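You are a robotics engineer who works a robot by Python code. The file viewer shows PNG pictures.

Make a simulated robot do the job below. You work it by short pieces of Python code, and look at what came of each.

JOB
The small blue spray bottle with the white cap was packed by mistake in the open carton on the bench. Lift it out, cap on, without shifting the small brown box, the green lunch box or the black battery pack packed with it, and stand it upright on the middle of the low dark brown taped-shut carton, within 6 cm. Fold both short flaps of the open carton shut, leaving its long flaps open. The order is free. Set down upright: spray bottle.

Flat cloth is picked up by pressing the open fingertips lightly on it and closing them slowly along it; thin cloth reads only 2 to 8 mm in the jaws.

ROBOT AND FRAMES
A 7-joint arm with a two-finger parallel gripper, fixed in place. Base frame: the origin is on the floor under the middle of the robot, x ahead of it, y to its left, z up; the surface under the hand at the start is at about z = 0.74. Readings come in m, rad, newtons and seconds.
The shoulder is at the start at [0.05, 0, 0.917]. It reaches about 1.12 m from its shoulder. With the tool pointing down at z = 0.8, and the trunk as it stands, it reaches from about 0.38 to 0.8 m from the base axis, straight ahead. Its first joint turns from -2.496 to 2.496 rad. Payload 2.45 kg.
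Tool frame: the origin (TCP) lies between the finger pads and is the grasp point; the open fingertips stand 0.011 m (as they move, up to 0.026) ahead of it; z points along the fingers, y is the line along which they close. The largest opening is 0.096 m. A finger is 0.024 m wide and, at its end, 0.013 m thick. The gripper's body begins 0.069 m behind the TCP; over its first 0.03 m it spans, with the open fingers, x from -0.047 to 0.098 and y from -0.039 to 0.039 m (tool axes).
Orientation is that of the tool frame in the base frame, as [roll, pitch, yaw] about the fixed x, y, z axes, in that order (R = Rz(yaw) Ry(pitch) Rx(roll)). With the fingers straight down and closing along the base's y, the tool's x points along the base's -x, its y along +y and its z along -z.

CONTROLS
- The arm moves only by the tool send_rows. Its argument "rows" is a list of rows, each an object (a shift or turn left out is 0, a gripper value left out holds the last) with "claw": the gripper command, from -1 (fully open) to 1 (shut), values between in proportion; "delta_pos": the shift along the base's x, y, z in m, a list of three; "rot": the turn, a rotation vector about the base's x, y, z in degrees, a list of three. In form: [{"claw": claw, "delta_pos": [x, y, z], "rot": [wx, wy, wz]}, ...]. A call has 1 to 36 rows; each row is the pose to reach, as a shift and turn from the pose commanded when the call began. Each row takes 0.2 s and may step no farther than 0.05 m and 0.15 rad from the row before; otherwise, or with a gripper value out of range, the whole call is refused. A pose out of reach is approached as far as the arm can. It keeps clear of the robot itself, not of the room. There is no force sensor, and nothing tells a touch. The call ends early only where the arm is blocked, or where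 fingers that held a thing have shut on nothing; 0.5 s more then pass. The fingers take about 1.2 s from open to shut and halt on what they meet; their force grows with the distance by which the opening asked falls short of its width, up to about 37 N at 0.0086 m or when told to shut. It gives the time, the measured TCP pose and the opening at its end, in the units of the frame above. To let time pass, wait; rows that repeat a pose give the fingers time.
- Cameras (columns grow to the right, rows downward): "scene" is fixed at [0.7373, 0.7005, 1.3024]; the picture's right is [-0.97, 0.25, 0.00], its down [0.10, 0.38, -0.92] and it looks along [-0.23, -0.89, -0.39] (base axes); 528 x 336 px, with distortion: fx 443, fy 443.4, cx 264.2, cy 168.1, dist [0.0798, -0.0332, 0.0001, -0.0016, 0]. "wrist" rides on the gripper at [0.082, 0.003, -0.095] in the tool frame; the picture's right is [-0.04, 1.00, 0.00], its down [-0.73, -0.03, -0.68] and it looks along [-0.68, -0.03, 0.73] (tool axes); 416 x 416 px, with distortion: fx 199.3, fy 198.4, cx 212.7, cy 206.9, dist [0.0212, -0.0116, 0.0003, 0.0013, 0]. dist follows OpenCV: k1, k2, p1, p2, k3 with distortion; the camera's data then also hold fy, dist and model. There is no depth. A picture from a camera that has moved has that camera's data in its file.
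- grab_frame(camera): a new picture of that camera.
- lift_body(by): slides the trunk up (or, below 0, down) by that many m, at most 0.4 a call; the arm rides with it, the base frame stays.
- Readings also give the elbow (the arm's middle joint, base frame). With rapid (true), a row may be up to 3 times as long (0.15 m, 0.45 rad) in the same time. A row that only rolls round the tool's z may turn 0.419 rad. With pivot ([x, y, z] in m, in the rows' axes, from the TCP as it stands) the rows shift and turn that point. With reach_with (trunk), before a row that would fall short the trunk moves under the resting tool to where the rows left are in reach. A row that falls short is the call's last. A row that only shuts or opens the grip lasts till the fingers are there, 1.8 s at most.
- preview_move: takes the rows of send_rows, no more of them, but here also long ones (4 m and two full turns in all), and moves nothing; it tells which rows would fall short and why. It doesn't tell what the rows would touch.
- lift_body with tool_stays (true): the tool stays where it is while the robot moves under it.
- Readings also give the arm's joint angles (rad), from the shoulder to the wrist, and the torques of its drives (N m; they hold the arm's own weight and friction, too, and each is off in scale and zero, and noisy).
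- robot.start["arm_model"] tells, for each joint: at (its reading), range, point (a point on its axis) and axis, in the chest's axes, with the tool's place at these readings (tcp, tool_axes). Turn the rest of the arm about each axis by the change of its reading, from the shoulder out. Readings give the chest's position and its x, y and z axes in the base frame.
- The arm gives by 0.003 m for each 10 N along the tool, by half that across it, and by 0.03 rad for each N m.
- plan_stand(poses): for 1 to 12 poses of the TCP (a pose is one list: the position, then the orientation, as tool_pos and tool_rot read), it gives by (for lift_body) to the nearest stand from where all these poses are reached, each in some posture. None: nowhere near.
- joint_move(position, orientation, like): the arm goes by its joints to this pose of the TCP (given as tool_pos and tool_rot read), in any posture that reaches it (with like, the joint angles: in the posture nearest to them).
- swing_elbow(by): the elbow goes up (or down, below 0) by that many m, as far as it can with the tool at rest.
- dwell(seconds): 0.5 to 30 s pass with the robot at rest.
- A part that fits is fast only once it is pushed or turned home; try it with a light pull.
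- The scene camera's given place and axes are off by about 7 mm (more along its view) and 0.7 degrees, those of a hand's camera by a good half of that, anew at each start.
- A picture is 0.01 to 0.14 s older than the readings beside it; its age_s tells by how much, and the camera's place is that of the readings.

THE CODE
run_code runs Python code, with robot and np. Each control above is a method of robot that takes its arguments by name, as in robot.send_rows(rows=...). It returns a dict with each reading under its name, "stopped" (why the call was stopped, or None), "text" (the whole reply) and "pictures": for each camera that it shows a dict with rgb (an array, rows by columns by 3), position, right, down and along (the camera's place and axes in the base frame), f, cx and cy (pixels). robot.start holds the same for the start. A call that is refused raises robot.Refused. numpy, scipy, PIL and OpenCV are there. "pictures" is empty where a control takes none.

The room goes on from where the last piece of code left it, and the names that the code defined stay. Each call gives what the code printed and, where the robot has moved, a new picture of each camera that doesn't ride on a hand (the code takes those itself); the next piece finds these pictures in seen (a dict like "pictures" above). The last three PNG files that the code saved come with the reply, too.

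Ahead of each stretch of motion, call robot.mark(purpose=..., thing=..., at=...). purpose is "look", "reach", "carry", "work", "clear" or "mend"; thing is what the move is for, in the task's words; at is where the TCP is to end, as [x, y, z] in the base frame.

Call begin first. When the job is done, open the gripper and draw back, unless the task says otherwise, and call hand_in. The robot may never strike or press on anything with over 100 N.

Request:
begin()

```text
The code runs in /workdir/runs/start0.
t: 0.0
tool_pos: [0.4295, -0.3971, 1.1555]
tool_rot: [-3.14, 0.001, -3.141]
grip_width: 0.0961
joint angles: [0.686, 0.183, 0.075, 0.209, -0.129, 0.583, -0.787]
joint torques: [0.78, -25.05, -0.52, -4.49, 0.09, -0.05, -0.1]
elbow: [0.2659, -0.2338, 1.4287]
trunk travel left (down, up): [-0.577, 0.063]
chest position: [0.0004, 0.0006, 1.0034]
chest axes: [[1.0, 0.0, 0.0], [0.0, 1.0, 0.0], [0.0, 0.0, 1.0]]
at 0 s; pictures: scene
```

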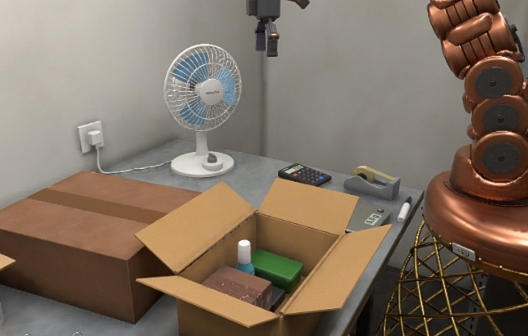

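```python
from PIL import Image
import json
s=robot.start
for k,v in s.items():
    if k not in('pictures',): print(k,v)
def info(p):
    return {k:v for k,v in p.items() if k!='rgb'}
sc=robot.grab_frame(camera='scene')['pictures']['scene']; print(info(sc))
wr=robot.grab_frame(camera='wrist')['pictures']['wrist']; print(info(wr))
Image.fromarray(sc['rgb']).resize((1584,1008),Image.LANCZOS).save('sc0.png')
Image.fromarray(wr['rgb']).resize((1248,1248),Image.LANCZOS).save('wr0.png')
```

```text
stopped None
text t: 0.0
tool_pos: [0.4295, -0.3971, 1.1555]
tool_rot: [-3.14, 0.001, -3.141]
grip_width: 0.0961
joint angles: [0.686, 0.183, 0.075, 0.209, -0.129, 0.583, -0.787]
joint torques: [0.78, -25.05, -0.52, -4.49, 0.09, -0.05, -0.1]
elbow: [0.2659, -0.2338, 1.4287]
trunk travel left (down, up): [-0.577, 0.063]
chest position: [0.0004, 0.0006, 1.0034]
chest axes: [[1.0, 0.0, 0.0], [0.0, 1.0, 0.0], [0.0, 0.0, 1.0]]
t 0.0
tool_pos [0.4295, -0.3971, 1.1555]
tool_rot [-3.14, 0.001, -3.141]
grip_width 0.0961
joint angles [0.686, 0.183, 0.075, 0.209, -0.129, 0.583, -0.787]
joint torques [0.78, -25.05, -0.52, -4.49, 0.09, -0.05, -0.1]
elbow [0.2659, -0.2338, 1.4287]
trunk travel left (down, up) [-0.577, 0.063]
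chest position [0.0004, 0.0006, 1.0034]
chest axes [[1.0, 0.0, 0.0], [0.0, 1.0, 0.0], [0.0, 0.0, 1.0]]
arm_model {'at': [0.68644, 0.18274, 0.07418, 0.20944, -0.12881, 0.58311, -0.78732], 'range': [[-2.46091, 2.46091], [-0.41888, 0.64577], [-0.62832, 0.62832], [-0.29671, 0.64577], [-2.86234, 2.86234], [-0.68068, 0.68068], [-3.00197, 3.00197]], 'point': [[0.05, 0.0, -0.0849], [0.0791, -0.0238, 0.1337], [0.1319, -0.0737, 0.2525], [0.2659, -0.2328, 0.4266], [0.3143, -0.2814, 0.4389], [0.4295, -0.3971, 0.3643], [0.4295, -0.3971, 0.3043]], 'axis': [[0.0, 0.0, -1.0], [1.9014, 2.3205, -0.0001], [1.3204, -1.0819, -1.0421], [2.7457, 2.8646, 0.5048], [0.6947, -0.6971, 0.1774], [2.1251, 2.1176, -0.0005], [-0.0003, 0.0001, -1.0]], 'slides': [False, False, False, False, False, False, False], 'tcp': [0.4295, -0.3971, 0.1527], 'tool_axes': [[-1.0, -0.0001, 0.0003], [-0.0001, 1.0, 0.0001], [-0.0003, 0.0001, -1.0]]}
{'position': array([0.7373, 0.7005, 1.3024]), 'right': array([-0.9681,  0.2504,  0.    ]), 'down': array([ 0.098 ,  0.3788, -0.9203]), 'along': array([-0.2304, -0.8909, -0.3913]), 'f': 443.0, 'cx': 264.2, 'cy': 168.1, 'fy': 443.4, 'dist': array([ 0.0798, -0.0332,  0.0001, -0.0016,  0.    ]), 'model': 'radial', 'age_s': 0.042}
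{'position': array([ 0.3472, -0.3937,  1.2499]), 'right': array([ 4.130e-02,  9.991e-01, -1.000e-04]), 'down': array([ 0.7343, -0.0304,  0.6782]), 'along': array([ 0.6775, -0.0281, -0.735 ]), 'f': 199.3, 'cx': 212.7, 'cy': 206.9, 'fy': 198.4, 'dist': array([ 0.0212, -0.0116,  0.0003,  0.0013,  0.    ]), 'model': 'radial', 'age_s': 0.026}
at 0 s; pictures: sc0.png, wr0.png
```

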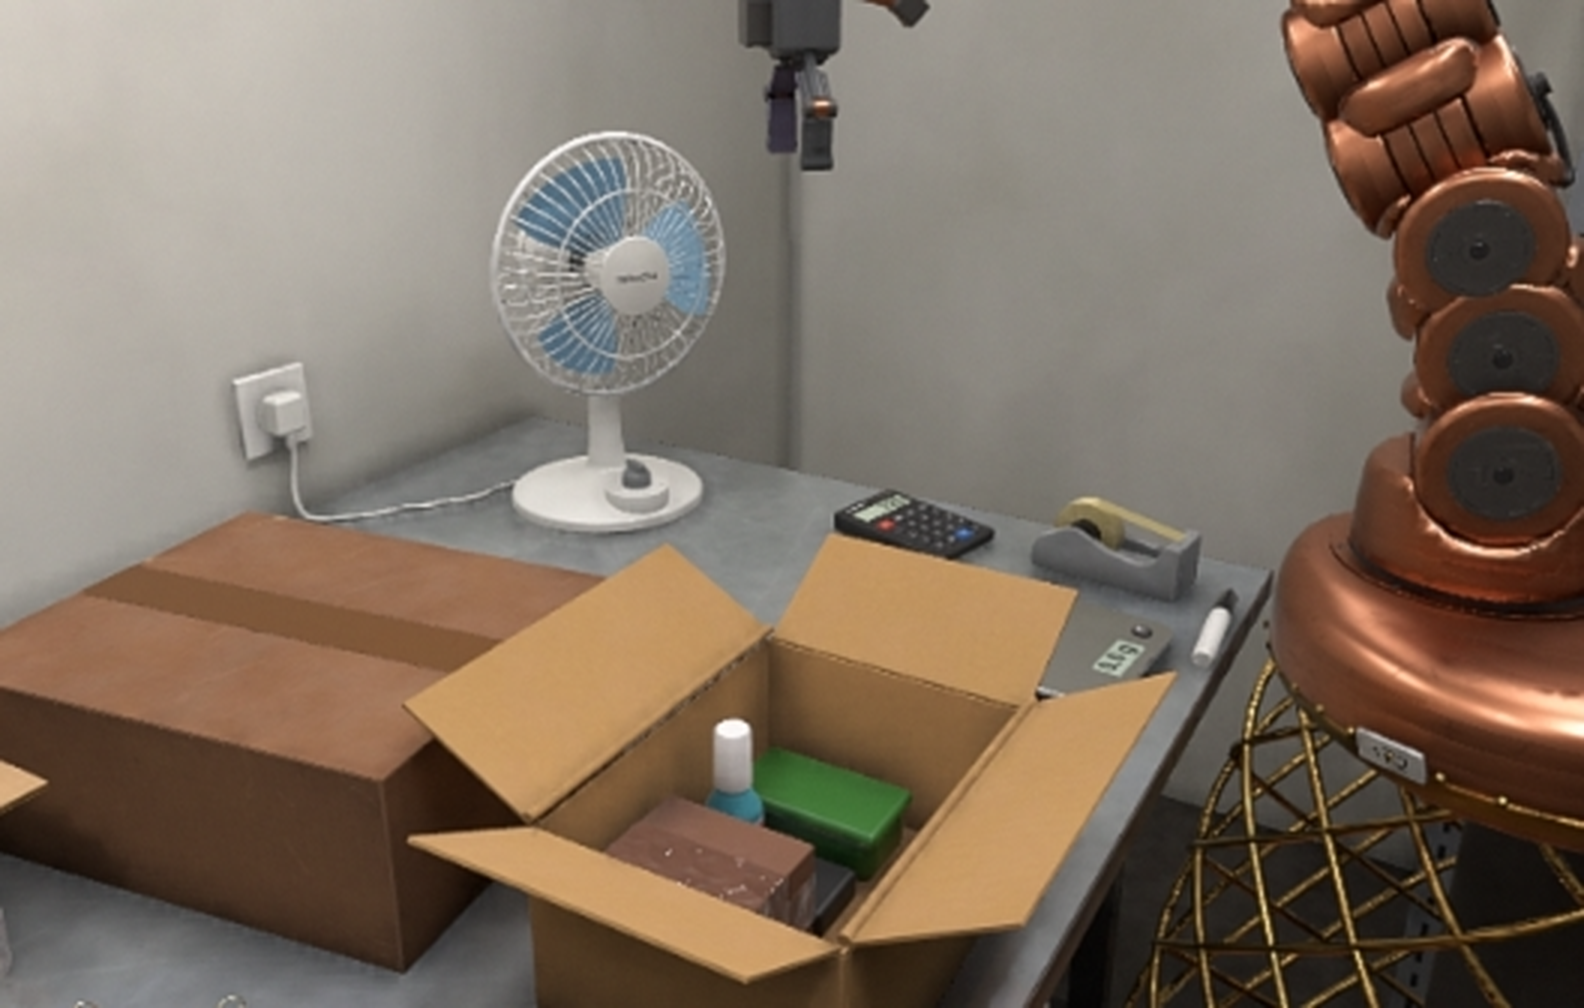

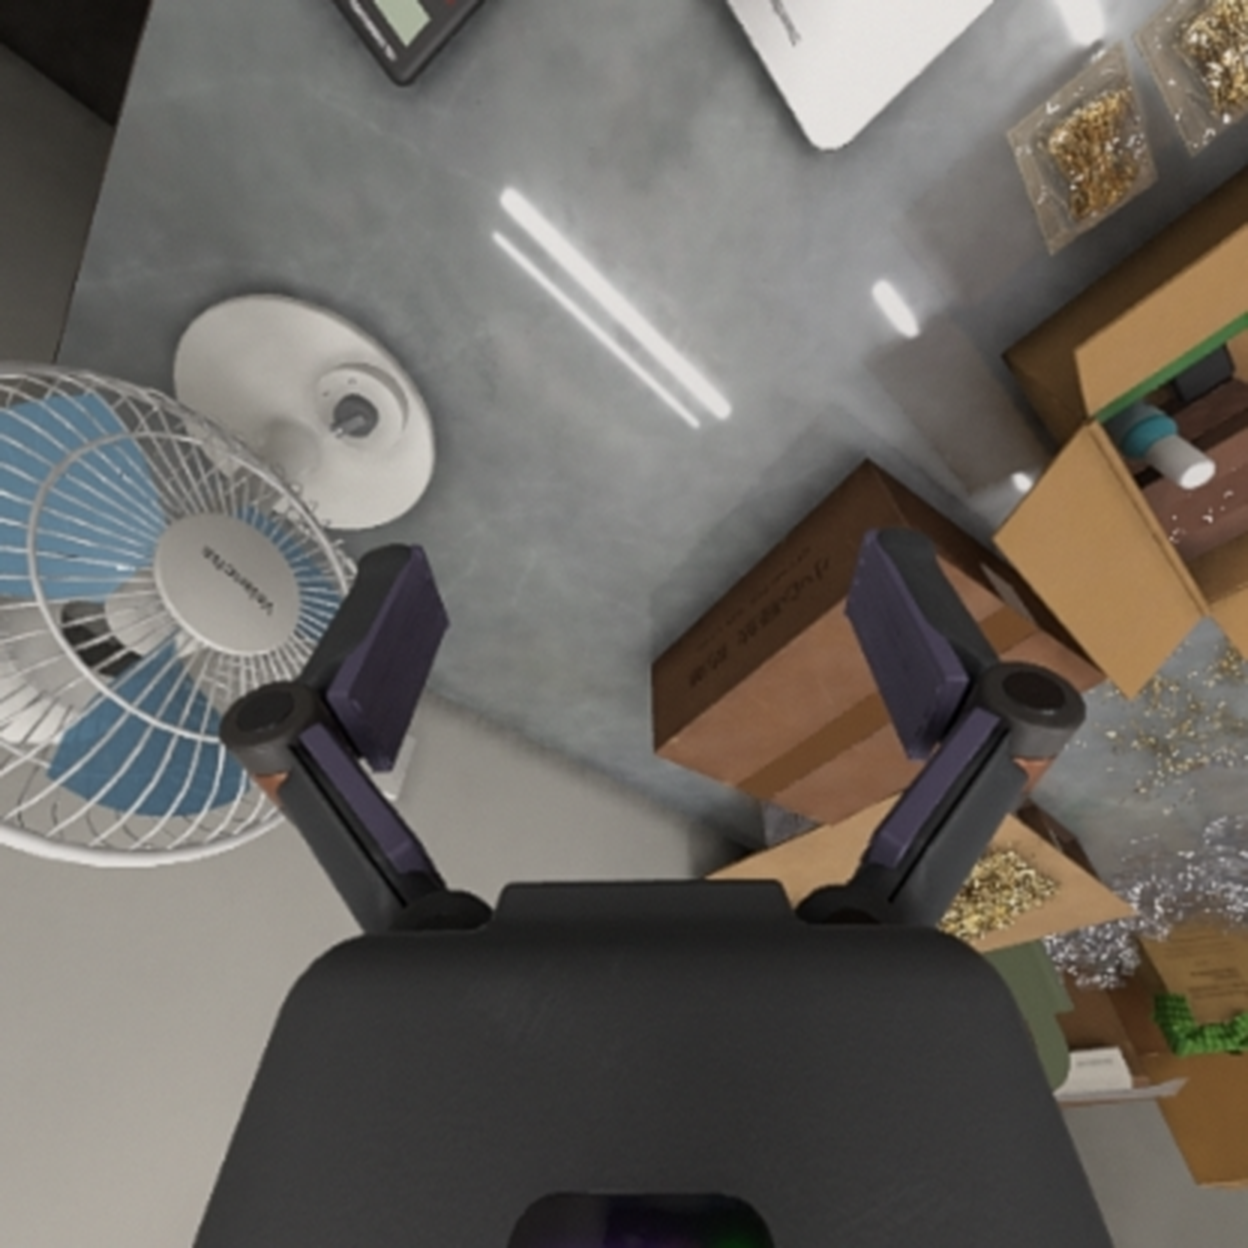

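```python
import cv2
from scipy.spatial.transform import Rotation as Rot
from PIL import ImageDraw
def K(p): return np.array([[p['f'],0,p['cx']],[0,p.get('fy',p['f']),p['cy']],[0,0,1.]])
def Rc(p): return np.array([p['right'],p['down'],p['along']])
def ray(p,uv):
    n=cv2.undistortPoints(np.array([[uv]],float),K(p),np.array(p['dist']))[0,0]
    d=Rc(p).T@np.array([n[0],n[1],1]); return np.array(p['position']),d/np.linalg.norm(d)
def onz(p,uv,z):
    o,d=ray(p,uv); return o+d*(z-o[2])/d[2]
def proj(p,X):
    X=np.atleast_2d(np.array(X,float)); c=(Rc(p)@(X-p['position']).T).T
    return cv2.projectPoints(c,np.zeros(3),np.zeros(3),K(p),np.array(p['dist']))[0][:,0]
def tri(*obs):
    A=np.zeros((3,3));b=np.zeros(3);rs=[ray(p,uv) for p,uv in obs]
    for o,d in rs:
        M=np.eye(3)-np.outer(d,d);A+=M;b+=M@o
    X=np.linalg.solve(A,b)
    return X,[round(float(np.linalg.norm(np.cross(X-o,d))),4) for o,d in rs]
def u3(x,y,s=3): return ((x+.5)/s-.5,(y+.5)/s-.5)
def crop(p,box,s,name,pts=None):
    im=Image.fromarray(p['rgb']).crop(box).resize(((box[2]-box[0])*s,(box[3]-box[1])*s),Image.BICUBIC)
    d=ImageDraw.Draw(im)
    for x in range((box[0]+9)//10*10,box[2],10):
        X=(x-box[0]+.5)*s; d.line([X,0,X,8],fill='red'); 
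        if x%20==0: d.text((X+2,8),str(x),fill='red')
    for y in range((box[1]+9)//10*10,box[3],10):
        Y=(y-box[1]+.5)*s; d.line([0,Y,8,Y],fill='red'); 
        if y%20==0:d.text((10,Y-5),str(y),fill='red')
    if pts is not None:
        for u,v in proj(p,pts):
            X=(u-box[0]+.5)*s;Y=(v-box[1]+.5)*s; d.ellipse([X-3,Y-3,X+3,Y+3],outline='cyan')
    im.save(name)
np.set_printoptions(precision=4,suppress=True)
sc0,wr0=sc,wr
for n,a,b in [('cap top',(732,725),(1196,473)),('rim far(+x,-y)',(770,633),(1094,418)),('rim(+x,+y)',(530,822),(1207,612)),('longflap far tip',(668,545),(994,541)),('longflap near tip',(405,705),(1131,697)),('short -y tip +x',(831,535),(1076,350)),('taped +x -y top',(247,512),(657,753)),('taped -x +y top',(383,780),(1105,680))]:
    print(n,*tri((sc,u3(*a)),(wr,u3(*b))))
print(onz(sc,u3(404,971),.74), onz(wr,u3(868,458),.74),onz(wr,u3(652,665),.74),onz(wr,u3(1003,354),.74))
crop(sc,(120,160,410,336),5,'c1.png')
crop(wr,(300,40,416,260),6,'c2.png')
```

```text
cap top [0.5906 0.0039 0.8495] [0.0062, 0.0062]
rim far(+x,-y) [ 0.5418 -0.0952  0.8557] [0.0066, 0.0066]
rim(+x,+y) [0.7216 0.0838 0.8585] [0.004, 0.004]
longflap far tip [ 0.6047 -0.1569  0.9028] [0.0037, 0.0037]
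longflap near tip [0.7817 0.0232 0.9041] [0.0052, 0.0052]
short -y tip +x [ 0.4806 -0.1562  0.8976] [0.0065, 0.0065]
taped +x -y top [ 0.9154 -0.3981  0.8594] [0.0045, 0.0045]
taped -x +y top [0.7994 0.0316 0.8651] [0.0026, 0.0026]
[0.8028 0.0396 0.74  ] [ 0.6198 -0.194   0.74  ] [ 0.8914 -0.4002  0.74  ] [ 0.5316 -0.1051  0.74  ]
at 0 s; pictures: c1.png, c2.png
```

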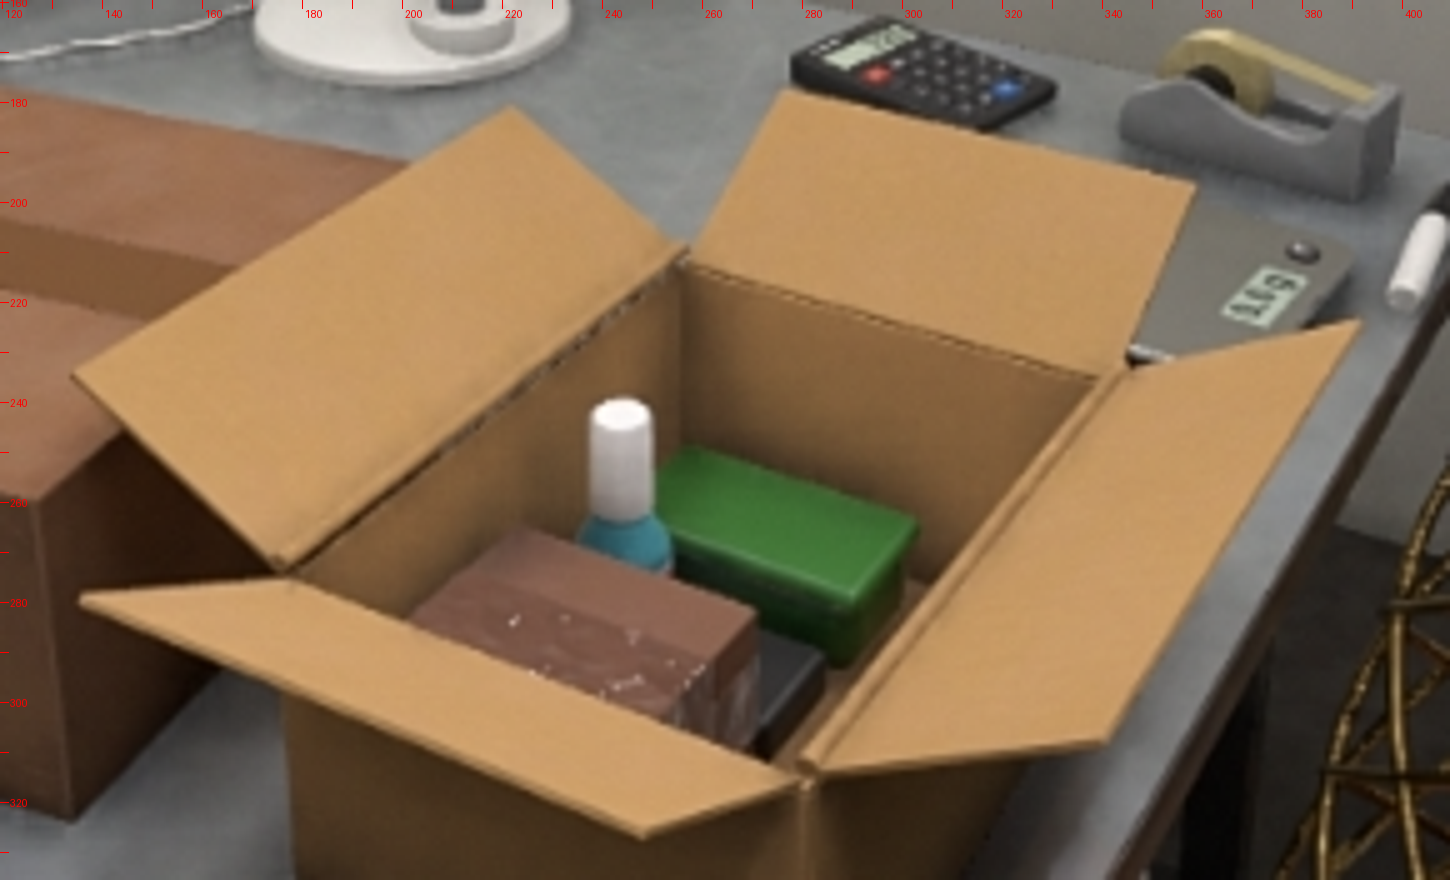

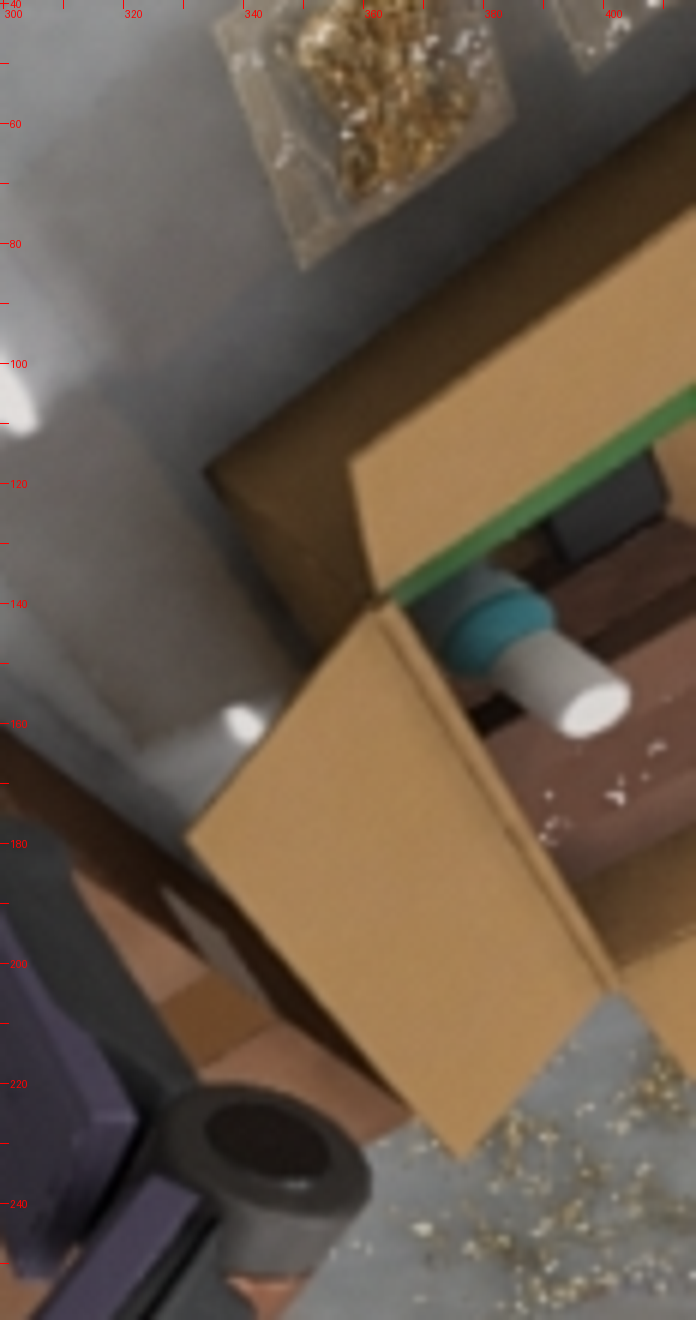

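```python
def c5(x,y): return (120+(x+.5)/5-.5,160+(y+.5)/5-.5)
for z in(.857,):
  for n,uv in dict(A=(684,262),B=(284,578),C=(803,783),D=(1112,380)).items(): print(n,onz(sc,c5(*uv),z))
print('cap',onz(sc,c5(621,413),.85))
for z in (.79,.80,.81):
  print(z,'brown',[onz(sc,c5(*uv),z)[:2] for uv in[(522,527),(757,607),(660,720)]])
for z in (.78,.79,.80):
  print(z,'green',[onz(sc,c5(*uv),z)[:2] for uv in[(692,445),(922,520),(850,603)]])
for z in (.76,.77):
  print(z,'batt',[onz(sc,c5(*uv),z)[:2] for uv in[(824,654)]])
AM=s['arm_model']
def fk(q,chest):
    T=np.eye(4);pts=[]
    for i in range(7):
        a=np.array(AM['axis'][i]);p=np.array(AM['point'][i])
        pts.append(T[:3,:3]@p+T[:3,3]+chest)
        R=Rot.from_rotvec(a*(q[i]-AM['at'][i])).as_matrix()
        M=np.eye(4);M[:3,:3]=R;M[:3,3]=p-R@p;T=T@M
    return np.array(pts),T[:3,:3]@np.array(AM['tcp'])+T[:3,3]+chest,T[:3,:3]@np.array(AM['tool_axes']).T
for yaw in(45,-45):
    print(robot.preview_move(rows=[dict(delta_pos=[.12,.39,-.08],rot=[0,0,yaw]),dict(delta_pos=[.16,.40,-.36],rot=[0,0,yaw]),dict(delta_pos=[.16,.40,-.13],rot=[0,0,yaw]),dict(delta_pos=[.42,.21,-.24],rot=[0,0,yaw])])['text'])
crop(sc,(225,0,325,70),10,'c1.png')
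crop(sc,(205,225,315,320),11,'c2.png')
```

```text
A [ 0.5492 -0.0916  0.857 ]
B [0.7251 0.0822 0.857 ]
C [0.5884 0.2165 0.857 ]
D [0.4143 0.038  0.857 ]
cap [0.5964 0.0035 0.85  ]
0.79 brown [array([ 0.6318, -0.0195]), array([0.5564, 0.0514]), array([0.6047, 0.1021])]
0.8 brown [array([ 0.6339, -0.0054]), array([0.5599, 0.064 ]), array([0.6073, 0.1138])]
0.81 brown [array([0.636 , 0.0086]), array([0.5635, 0.0767]), array([0.6099, 0.1255])]
0.78 green [array([ 0.5508, -0.0727]), array([0.4746, 0.002 ]), array([0.5183, 0.0451])]
0.79 green [array([ 0.5544, -0.0579]), array([0.4796, 0.0153]), array([0.5225, 0.0577])]
0.8 green [array([ 0.5579, -0.0431]), array([0.4846, 0.0287]), array([0.5267, 0.0702])]
0.76 batt [array([0.5287, 0.0469])]
0.77 batt [array([0.5326, 0.0589])]
would fall short: row 4 (row 4: joint 6 at its end (1 is at the shoulder); short by 0.105 m and 0.0 rad; no clear posture reaches the last pose from here; it does with the tool turned by [-0.367, -0.367, 0.0] rad about the base axes; with reach_with the robot looks for a place from which the rows are in reach)
would fall short: row 4 (row 4: joint 6 at its end (1 is at the shoulder); short by 0.105 m and 0.0 rad; no clear posture reaches the last pose from here; it does with the tool turned by [0.0, -0.524, 0.0] rad about the base axes; with reach_with the robot looks for a place from which the rows are in reach)
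at 0 s; pictures: scene, c1.png, c2.png
```

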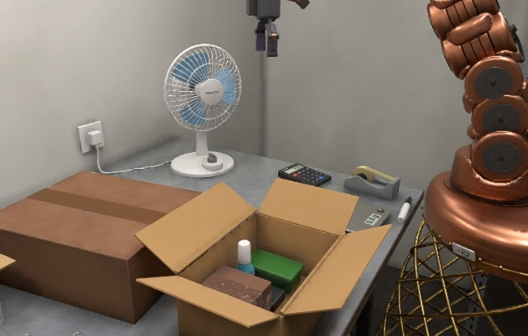

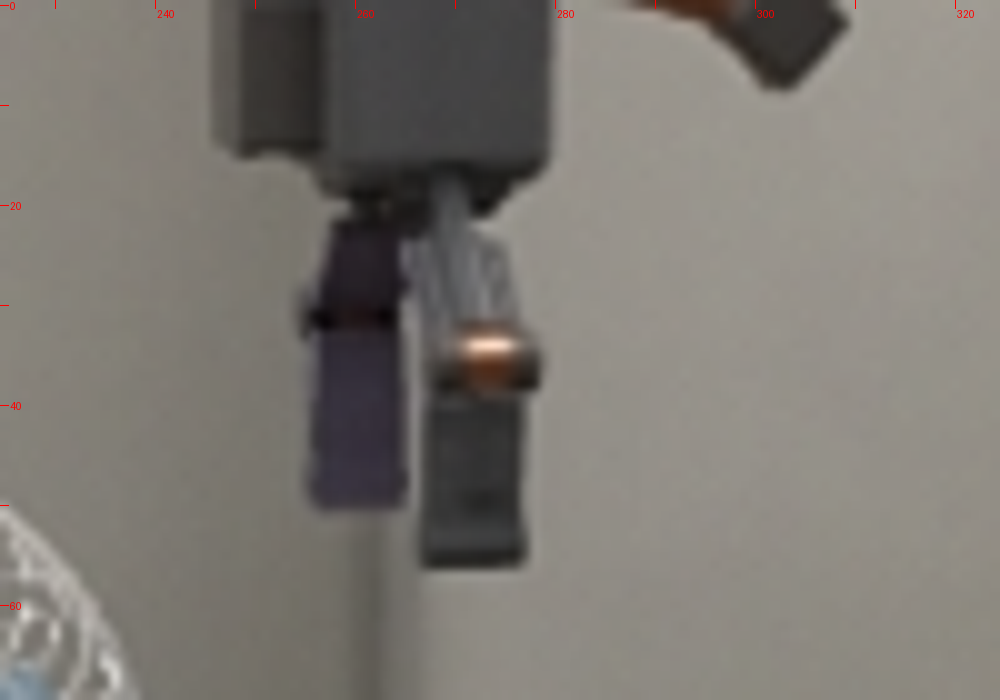

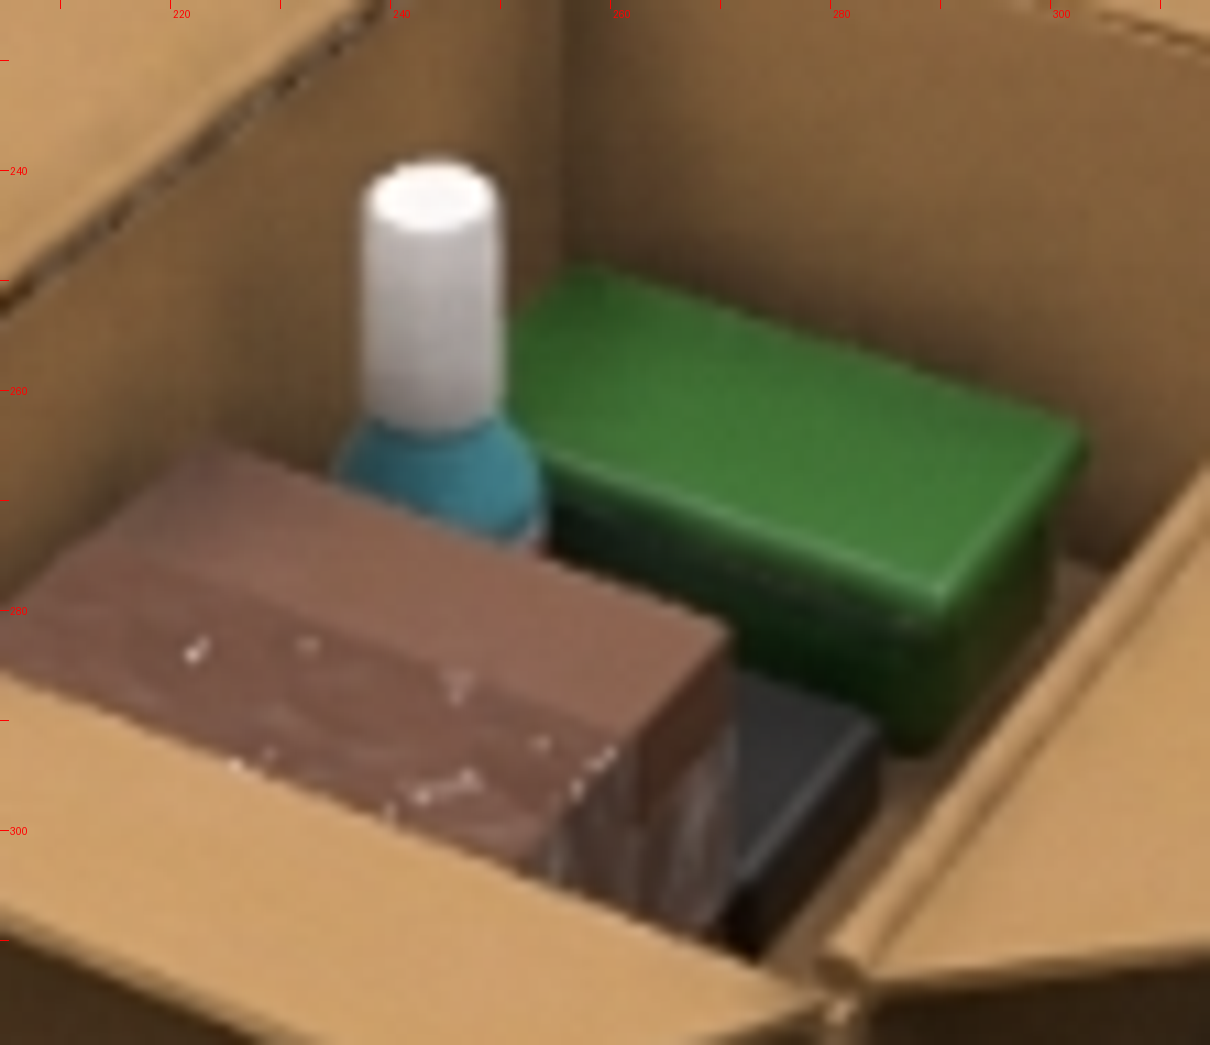

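```python
from scipy.optimize import least_squares
R0=np.diag([-1.,1,-1])
def Rt(yaw,tilt=0,side=0):
    # yaw: heading (deg); tilt: fingers lean forward along heading; side: about heading axis
    return (Rot.from_euler('z',yaw,degrees=True)*Rot.from_euler('x',side,degrees=True)*Rot.from_euler('y',-tilt,degrees=True)).as_matrix()@R0
def eul(R): return Rot.from_matrix(R).as_euler('xyz').tolist()
for yaw,t in[(-12,0),(-12,5),(-12,10),(-12,15),(-12,20),(-12,25),(-12,30),(-12,40)]:
    r=robot.plan_stand(poses=[[.855,-.18,.915]+eul(Rt(yaw,t)),[.83,-.17,.99]+eul(Rt(yaw,t))]); print(yaw,t,r['text'])
lo,hi=np.array(AM['range']).T
def ik(P,R,chestz=1.0034,q0=None):
    ch=np.array([.0004,.0006,chestz])
    q0=np.array(q0 if q0 is not None else [-np.arctan2(P[1],P[0]-.05),.25,0,.25,0,.4,0])
    def f(q):
        _,p,Rr=fk(q,ch); return np.r_[p-P,.3*Rot.from_matrix(Rr@R.T).as_rotvec(),1e-3*(q-q0)]
    r=least_squares(f,np.clip(q0,lo+1e-4,hi-1e-4),bounds=(lo,hi)); return r.x,np.linalg.norm(r.fun[:6])
for cz in(1.06,1.0,.9):
  for t in(0,10,15,20,30):
    print(cz,t,*ik(np.array([.855,-.18,.915]),Rt(-12,t),cz))
print(proj(sc,[[.4295,-.3971+.0545,1.1445],[.4295,-.3971-.048,1.1445]]))
```

```text
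-12 0 by: None
-12 5 by: None
-12 10 by: None
-12 15 by: None
-12 20 by: 0.0
-12 25 by: 0.0
-12 30 by: 0.0
-12 40 by: 0.0
1.06 0 [ 0.1923  0.4867  0.014  -0.0583 -0.0031  0.5649 -0.012 ] 0.11837344619618234
1.06 10 [ 0.1928  0.4909  0.0143 -0.0583 -0.0007  0.5223 -0.0124] 0.0897043701281527
1.06 15 [ 0.193   0.4935  0.0144 -0.0583  0.0006  0.4999 -0.0127] 0.07581343059841758
1.06 20 [ 0.1932  0.4967  0.0146 -0.0583  0.0021  0.4767 -0.0131] 0.06230577947082152
1.06 30 [ 0.1938  0.5045  0.0149 -0.0583  0.0055  0.4268 -0.0144] 0.03677850510802664
1.0 0 [ 0.1926  0.4598  0.0138 -0.0583 -0.0054  0.5924 -0.0125] 0.11555525224900097
1.0 10 [ 0.193   0.463   0.0141 -0.0583 -0.003   0.5508 -0.0127] 0.08629025966361975
1.0 15 [ 0.1932  0.4652  0.0142 -0.0583 -0.0017  0.5291 -0.013 ] 0.07199658362674795
1.0 20 [ 0.1934  0.4679  0.0144 -0.0583 -0.0003  0.5066 -0.0133] 0.058003991191654364
1.0 30 [ 0.194   0.4747  0.0147 -0.0583  0.003   0.4585 -0.0145] 0.031208260316212526
0.9 0 [ 0.1927  0.4151  0.0132 -0.0583 -0.0092  0.6334 -0.0133] 0.11971909773113691
0.9 10 [ 0.193   0.417   0.0135 -0.0583 -0.0069  0.5932 -0.0133] 0.08985214146576753
0.9 15 [ 0.1932  0.4185  0.0137 -0.0583 -0.0057  0.5724 -0.0134] 0.07511846781744604
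0.9 20 [ 0.1935  0.4204  0.0139 -0.0583 -0.0043  0.551  -0.0137] 0.060578225188519165
0.9 30 [ 0.194   0.4255  0.0142 -0.0583 -0.0013  0.5059 -0.0145] 0.032297702758412344
[[279.5774  50.5886]
 [268.4431  44.8241]]
at 0 s; pictures: scene
```

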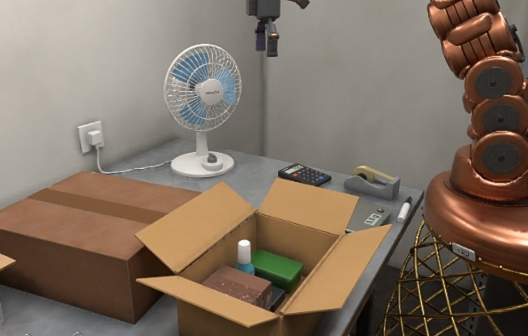

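```python
from scipy.spatial.transform import Slerp
from scipy.interpolate import PchipInterpolator
cmd=dict(p=np.array(s['tool_pos']),R=Rot.from_euler('xyz',s['tool_rot']).as_matrix(),claw=-1.)
def claw_for(w): return float(np.clip(1-2*w/.096,-1,1))
def torows(poses):
    rows=[]
    for p,R,c in poses:
        rows.append(dict(delta_pos=(np.array(p)-cmd['p']).tolist(),rot=Rot.from_matrix(R@cmd['R'].T).as_rotvec(degrees=True).tolist(),claw=float(c)))
    return rows
def path(wps,v=.035,w=.12,ease=True):
    P=[cmd['p']]+[np.array(a[0],float) for a in wps];Rs=[cmd['R']]+[a[1] for a in wps];C=[cmd['claw']]
    for a in wps: C.append(a[2] if len(a)>2 and a[2] is not None else C[-1])
    t=[0]
    for i in range(1,len(P)):
        vv=wps[i-1][3] if len(wps[i-1])>3 else v
        t.append(t[-1]+max(np.linalg.norm(P[i]-P[i-1])/vv,Rot.from_matrix(Rs[i]@Rs[i-1].T).magnitude()/w,.2))
    t=np.array(t);fp=PchipInterpolator(t,np.array(P));fr=Slerp(t,Rot.from_matrix(np.array(Rs)))
    n=int(np.ceil(t[-1]+(1.5 if ease else 0)));wt=np.ones(n)
    if ease and n>=4: wt[0]=wt[-1]=.45;wt[1]=wt[-2]=.8
    ts=np.minimum(np.cumsum(wt)/wt.sum()*t[-1],t[-1])
    return [(fp(x),fr(x).as_matrix(),np.interp(x,t,C)) for x in ts]
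def go(poses,**kw):
    global last
    last=robot.send_rows(rows=torows(poses),**kw)
    cmd.update(p=np.array(poses[-1][0]),R=poses[-1][1],claw=poses[-1][2])
    print(last['text']);print('stopped',last['stopped'],'cmd',cmd['p'])
    return last
def prev(poses): 
    t=robot.preview_move(rows=torows(poses))['text'];print(len(poses),t);return t
shots=[dict(sc=sc0,wr=wr0,p=np.array(s['tool_pos']),R=cmd['R'].copy(),w=.0961)]
def snap():
    a=robot.grab_frame(camera='scene');b=robot.grab_frame(camera='wrist')
    d=dict(sc=a['pictures']['scene'],wr=b['pictures']['wrist'],p=np.array(last['tool_pos']),R=Rot.from_euler('xyz',last['tool_rot']).as_matrix(),w=last['grip_width'])
    shots.append(d)
    Image.fromarray(d['sc']['rgb']).resize((1584,1008),Image.LANCZOS).save('sc.png')
    Image.fromarray(d['wr']['rgb']).resize((1248,1248),Image.LANCZOS).save('wr.png')
    print('shot',len(shots)-1);return d
ps=path([([.51,-.065,1.06],Rt(45))],v=.04)
prev(ps)
robot.mark(purpose='reach',thing='small blue spray bottle',at=[.51,-.065,1.06])
go(ps);d=snap()
```

```text
11 every row is in reach
t: 2.8
tool_pos: [0.5129, -0.0639, 1.0594]
tool_rot: [3.141, -0.009, -2.359]
grip_width: 0.0961
joint angles: [0.157, 0.105, -0.023, 0.398, 0.04, 0.414, -0.939]
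joint torques: [1.39, -20.09, 1.54, -4.1, 0.1, -0.05, -0.12]
elbow: [0.3129, -0.0304, 1.4253]
joints allow a turn about the tool's z of: [4.363, -2.443]
trunk travel left (down, up): [-0.577, 0.063]
chest position: [0.0004, 0.0007, 1.0034]
chest axes: [[1.0, 0.0, 0.0], [0.0, 1.0, 0.0], [0.0, 0.0, 1.0]]
stopped None cmd [ 0.51  -0.065  1.06 ]
shot 1
at 3 s; pictures: scene, sc.png, wr.png
```

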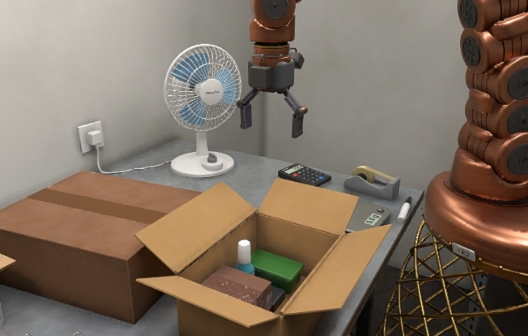

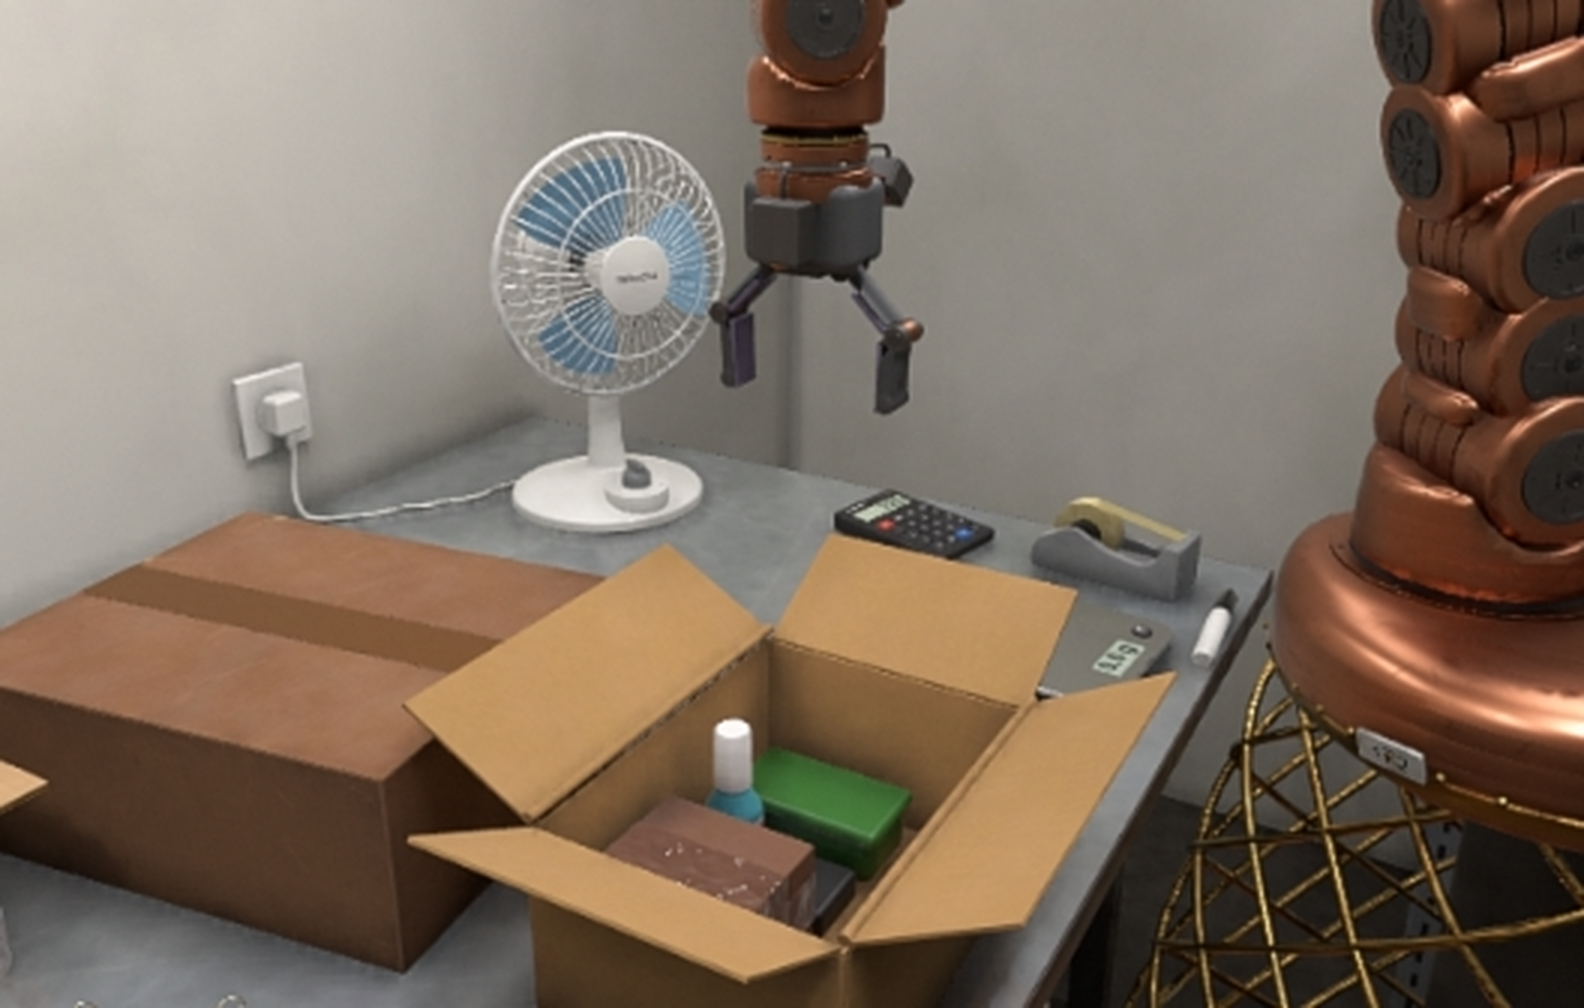

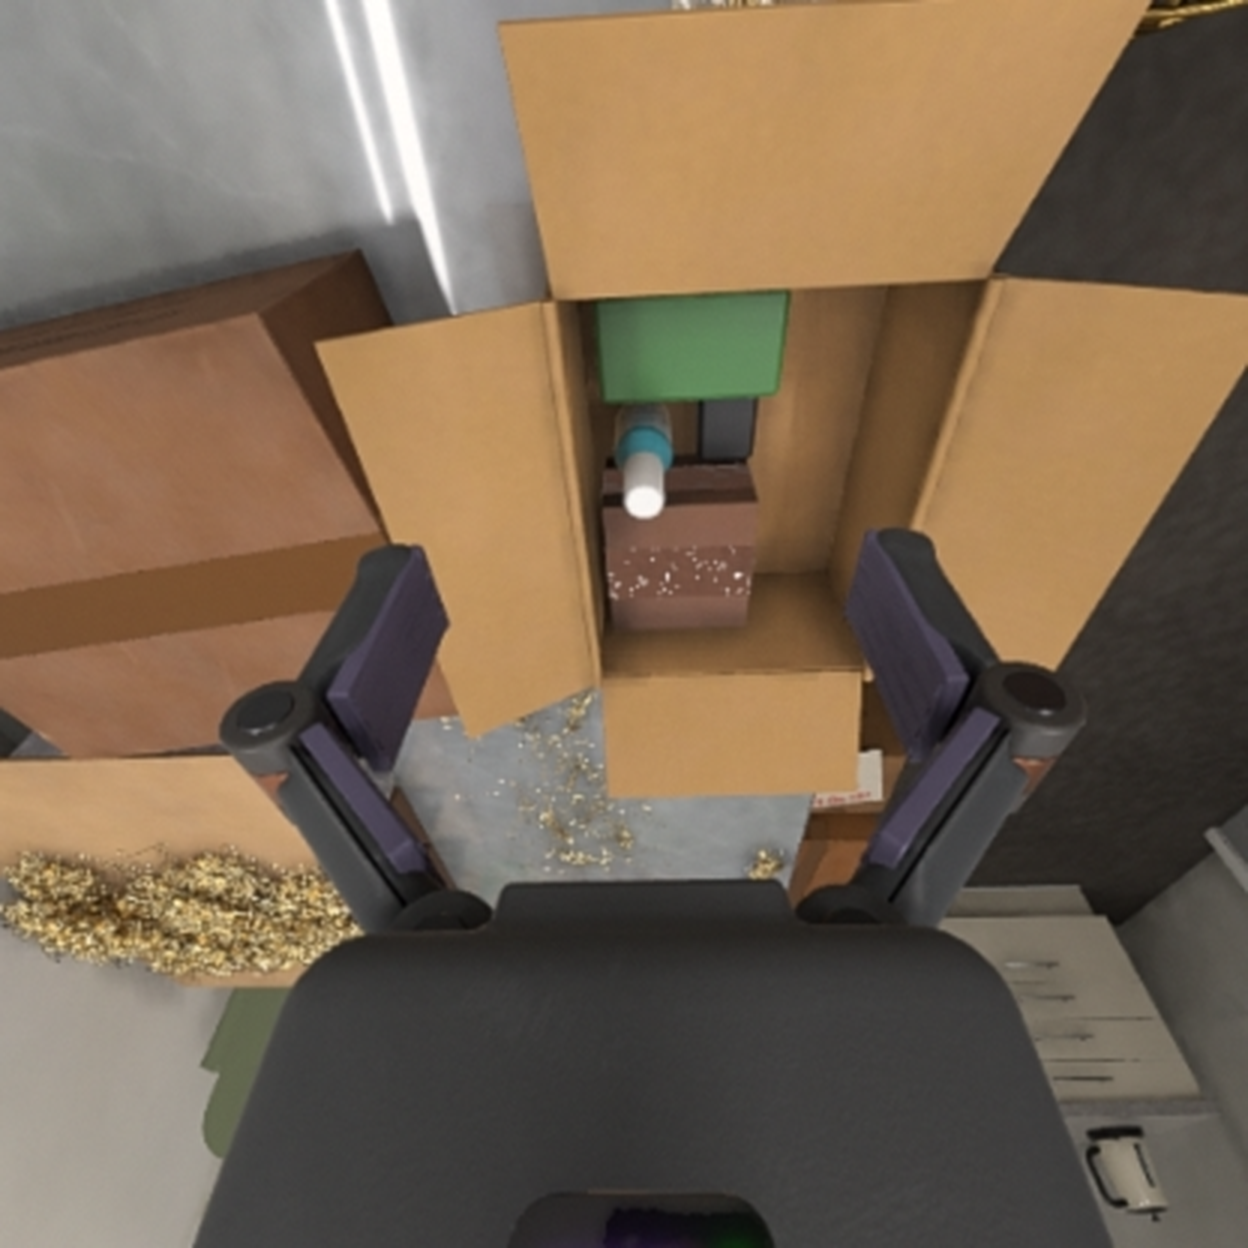

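```python
wr1=d['wr'];sc1=d['sc']
crop(wr1,(175,90,285,230),9,'c1.png')
crop(sc1,(225,30,325,145),10,'c2.png')
crop(wr0,(355,95,416,175),14,'c3.png')
```

```text
at 3 s; pictures: c1.png, c2.png, c3.png
```

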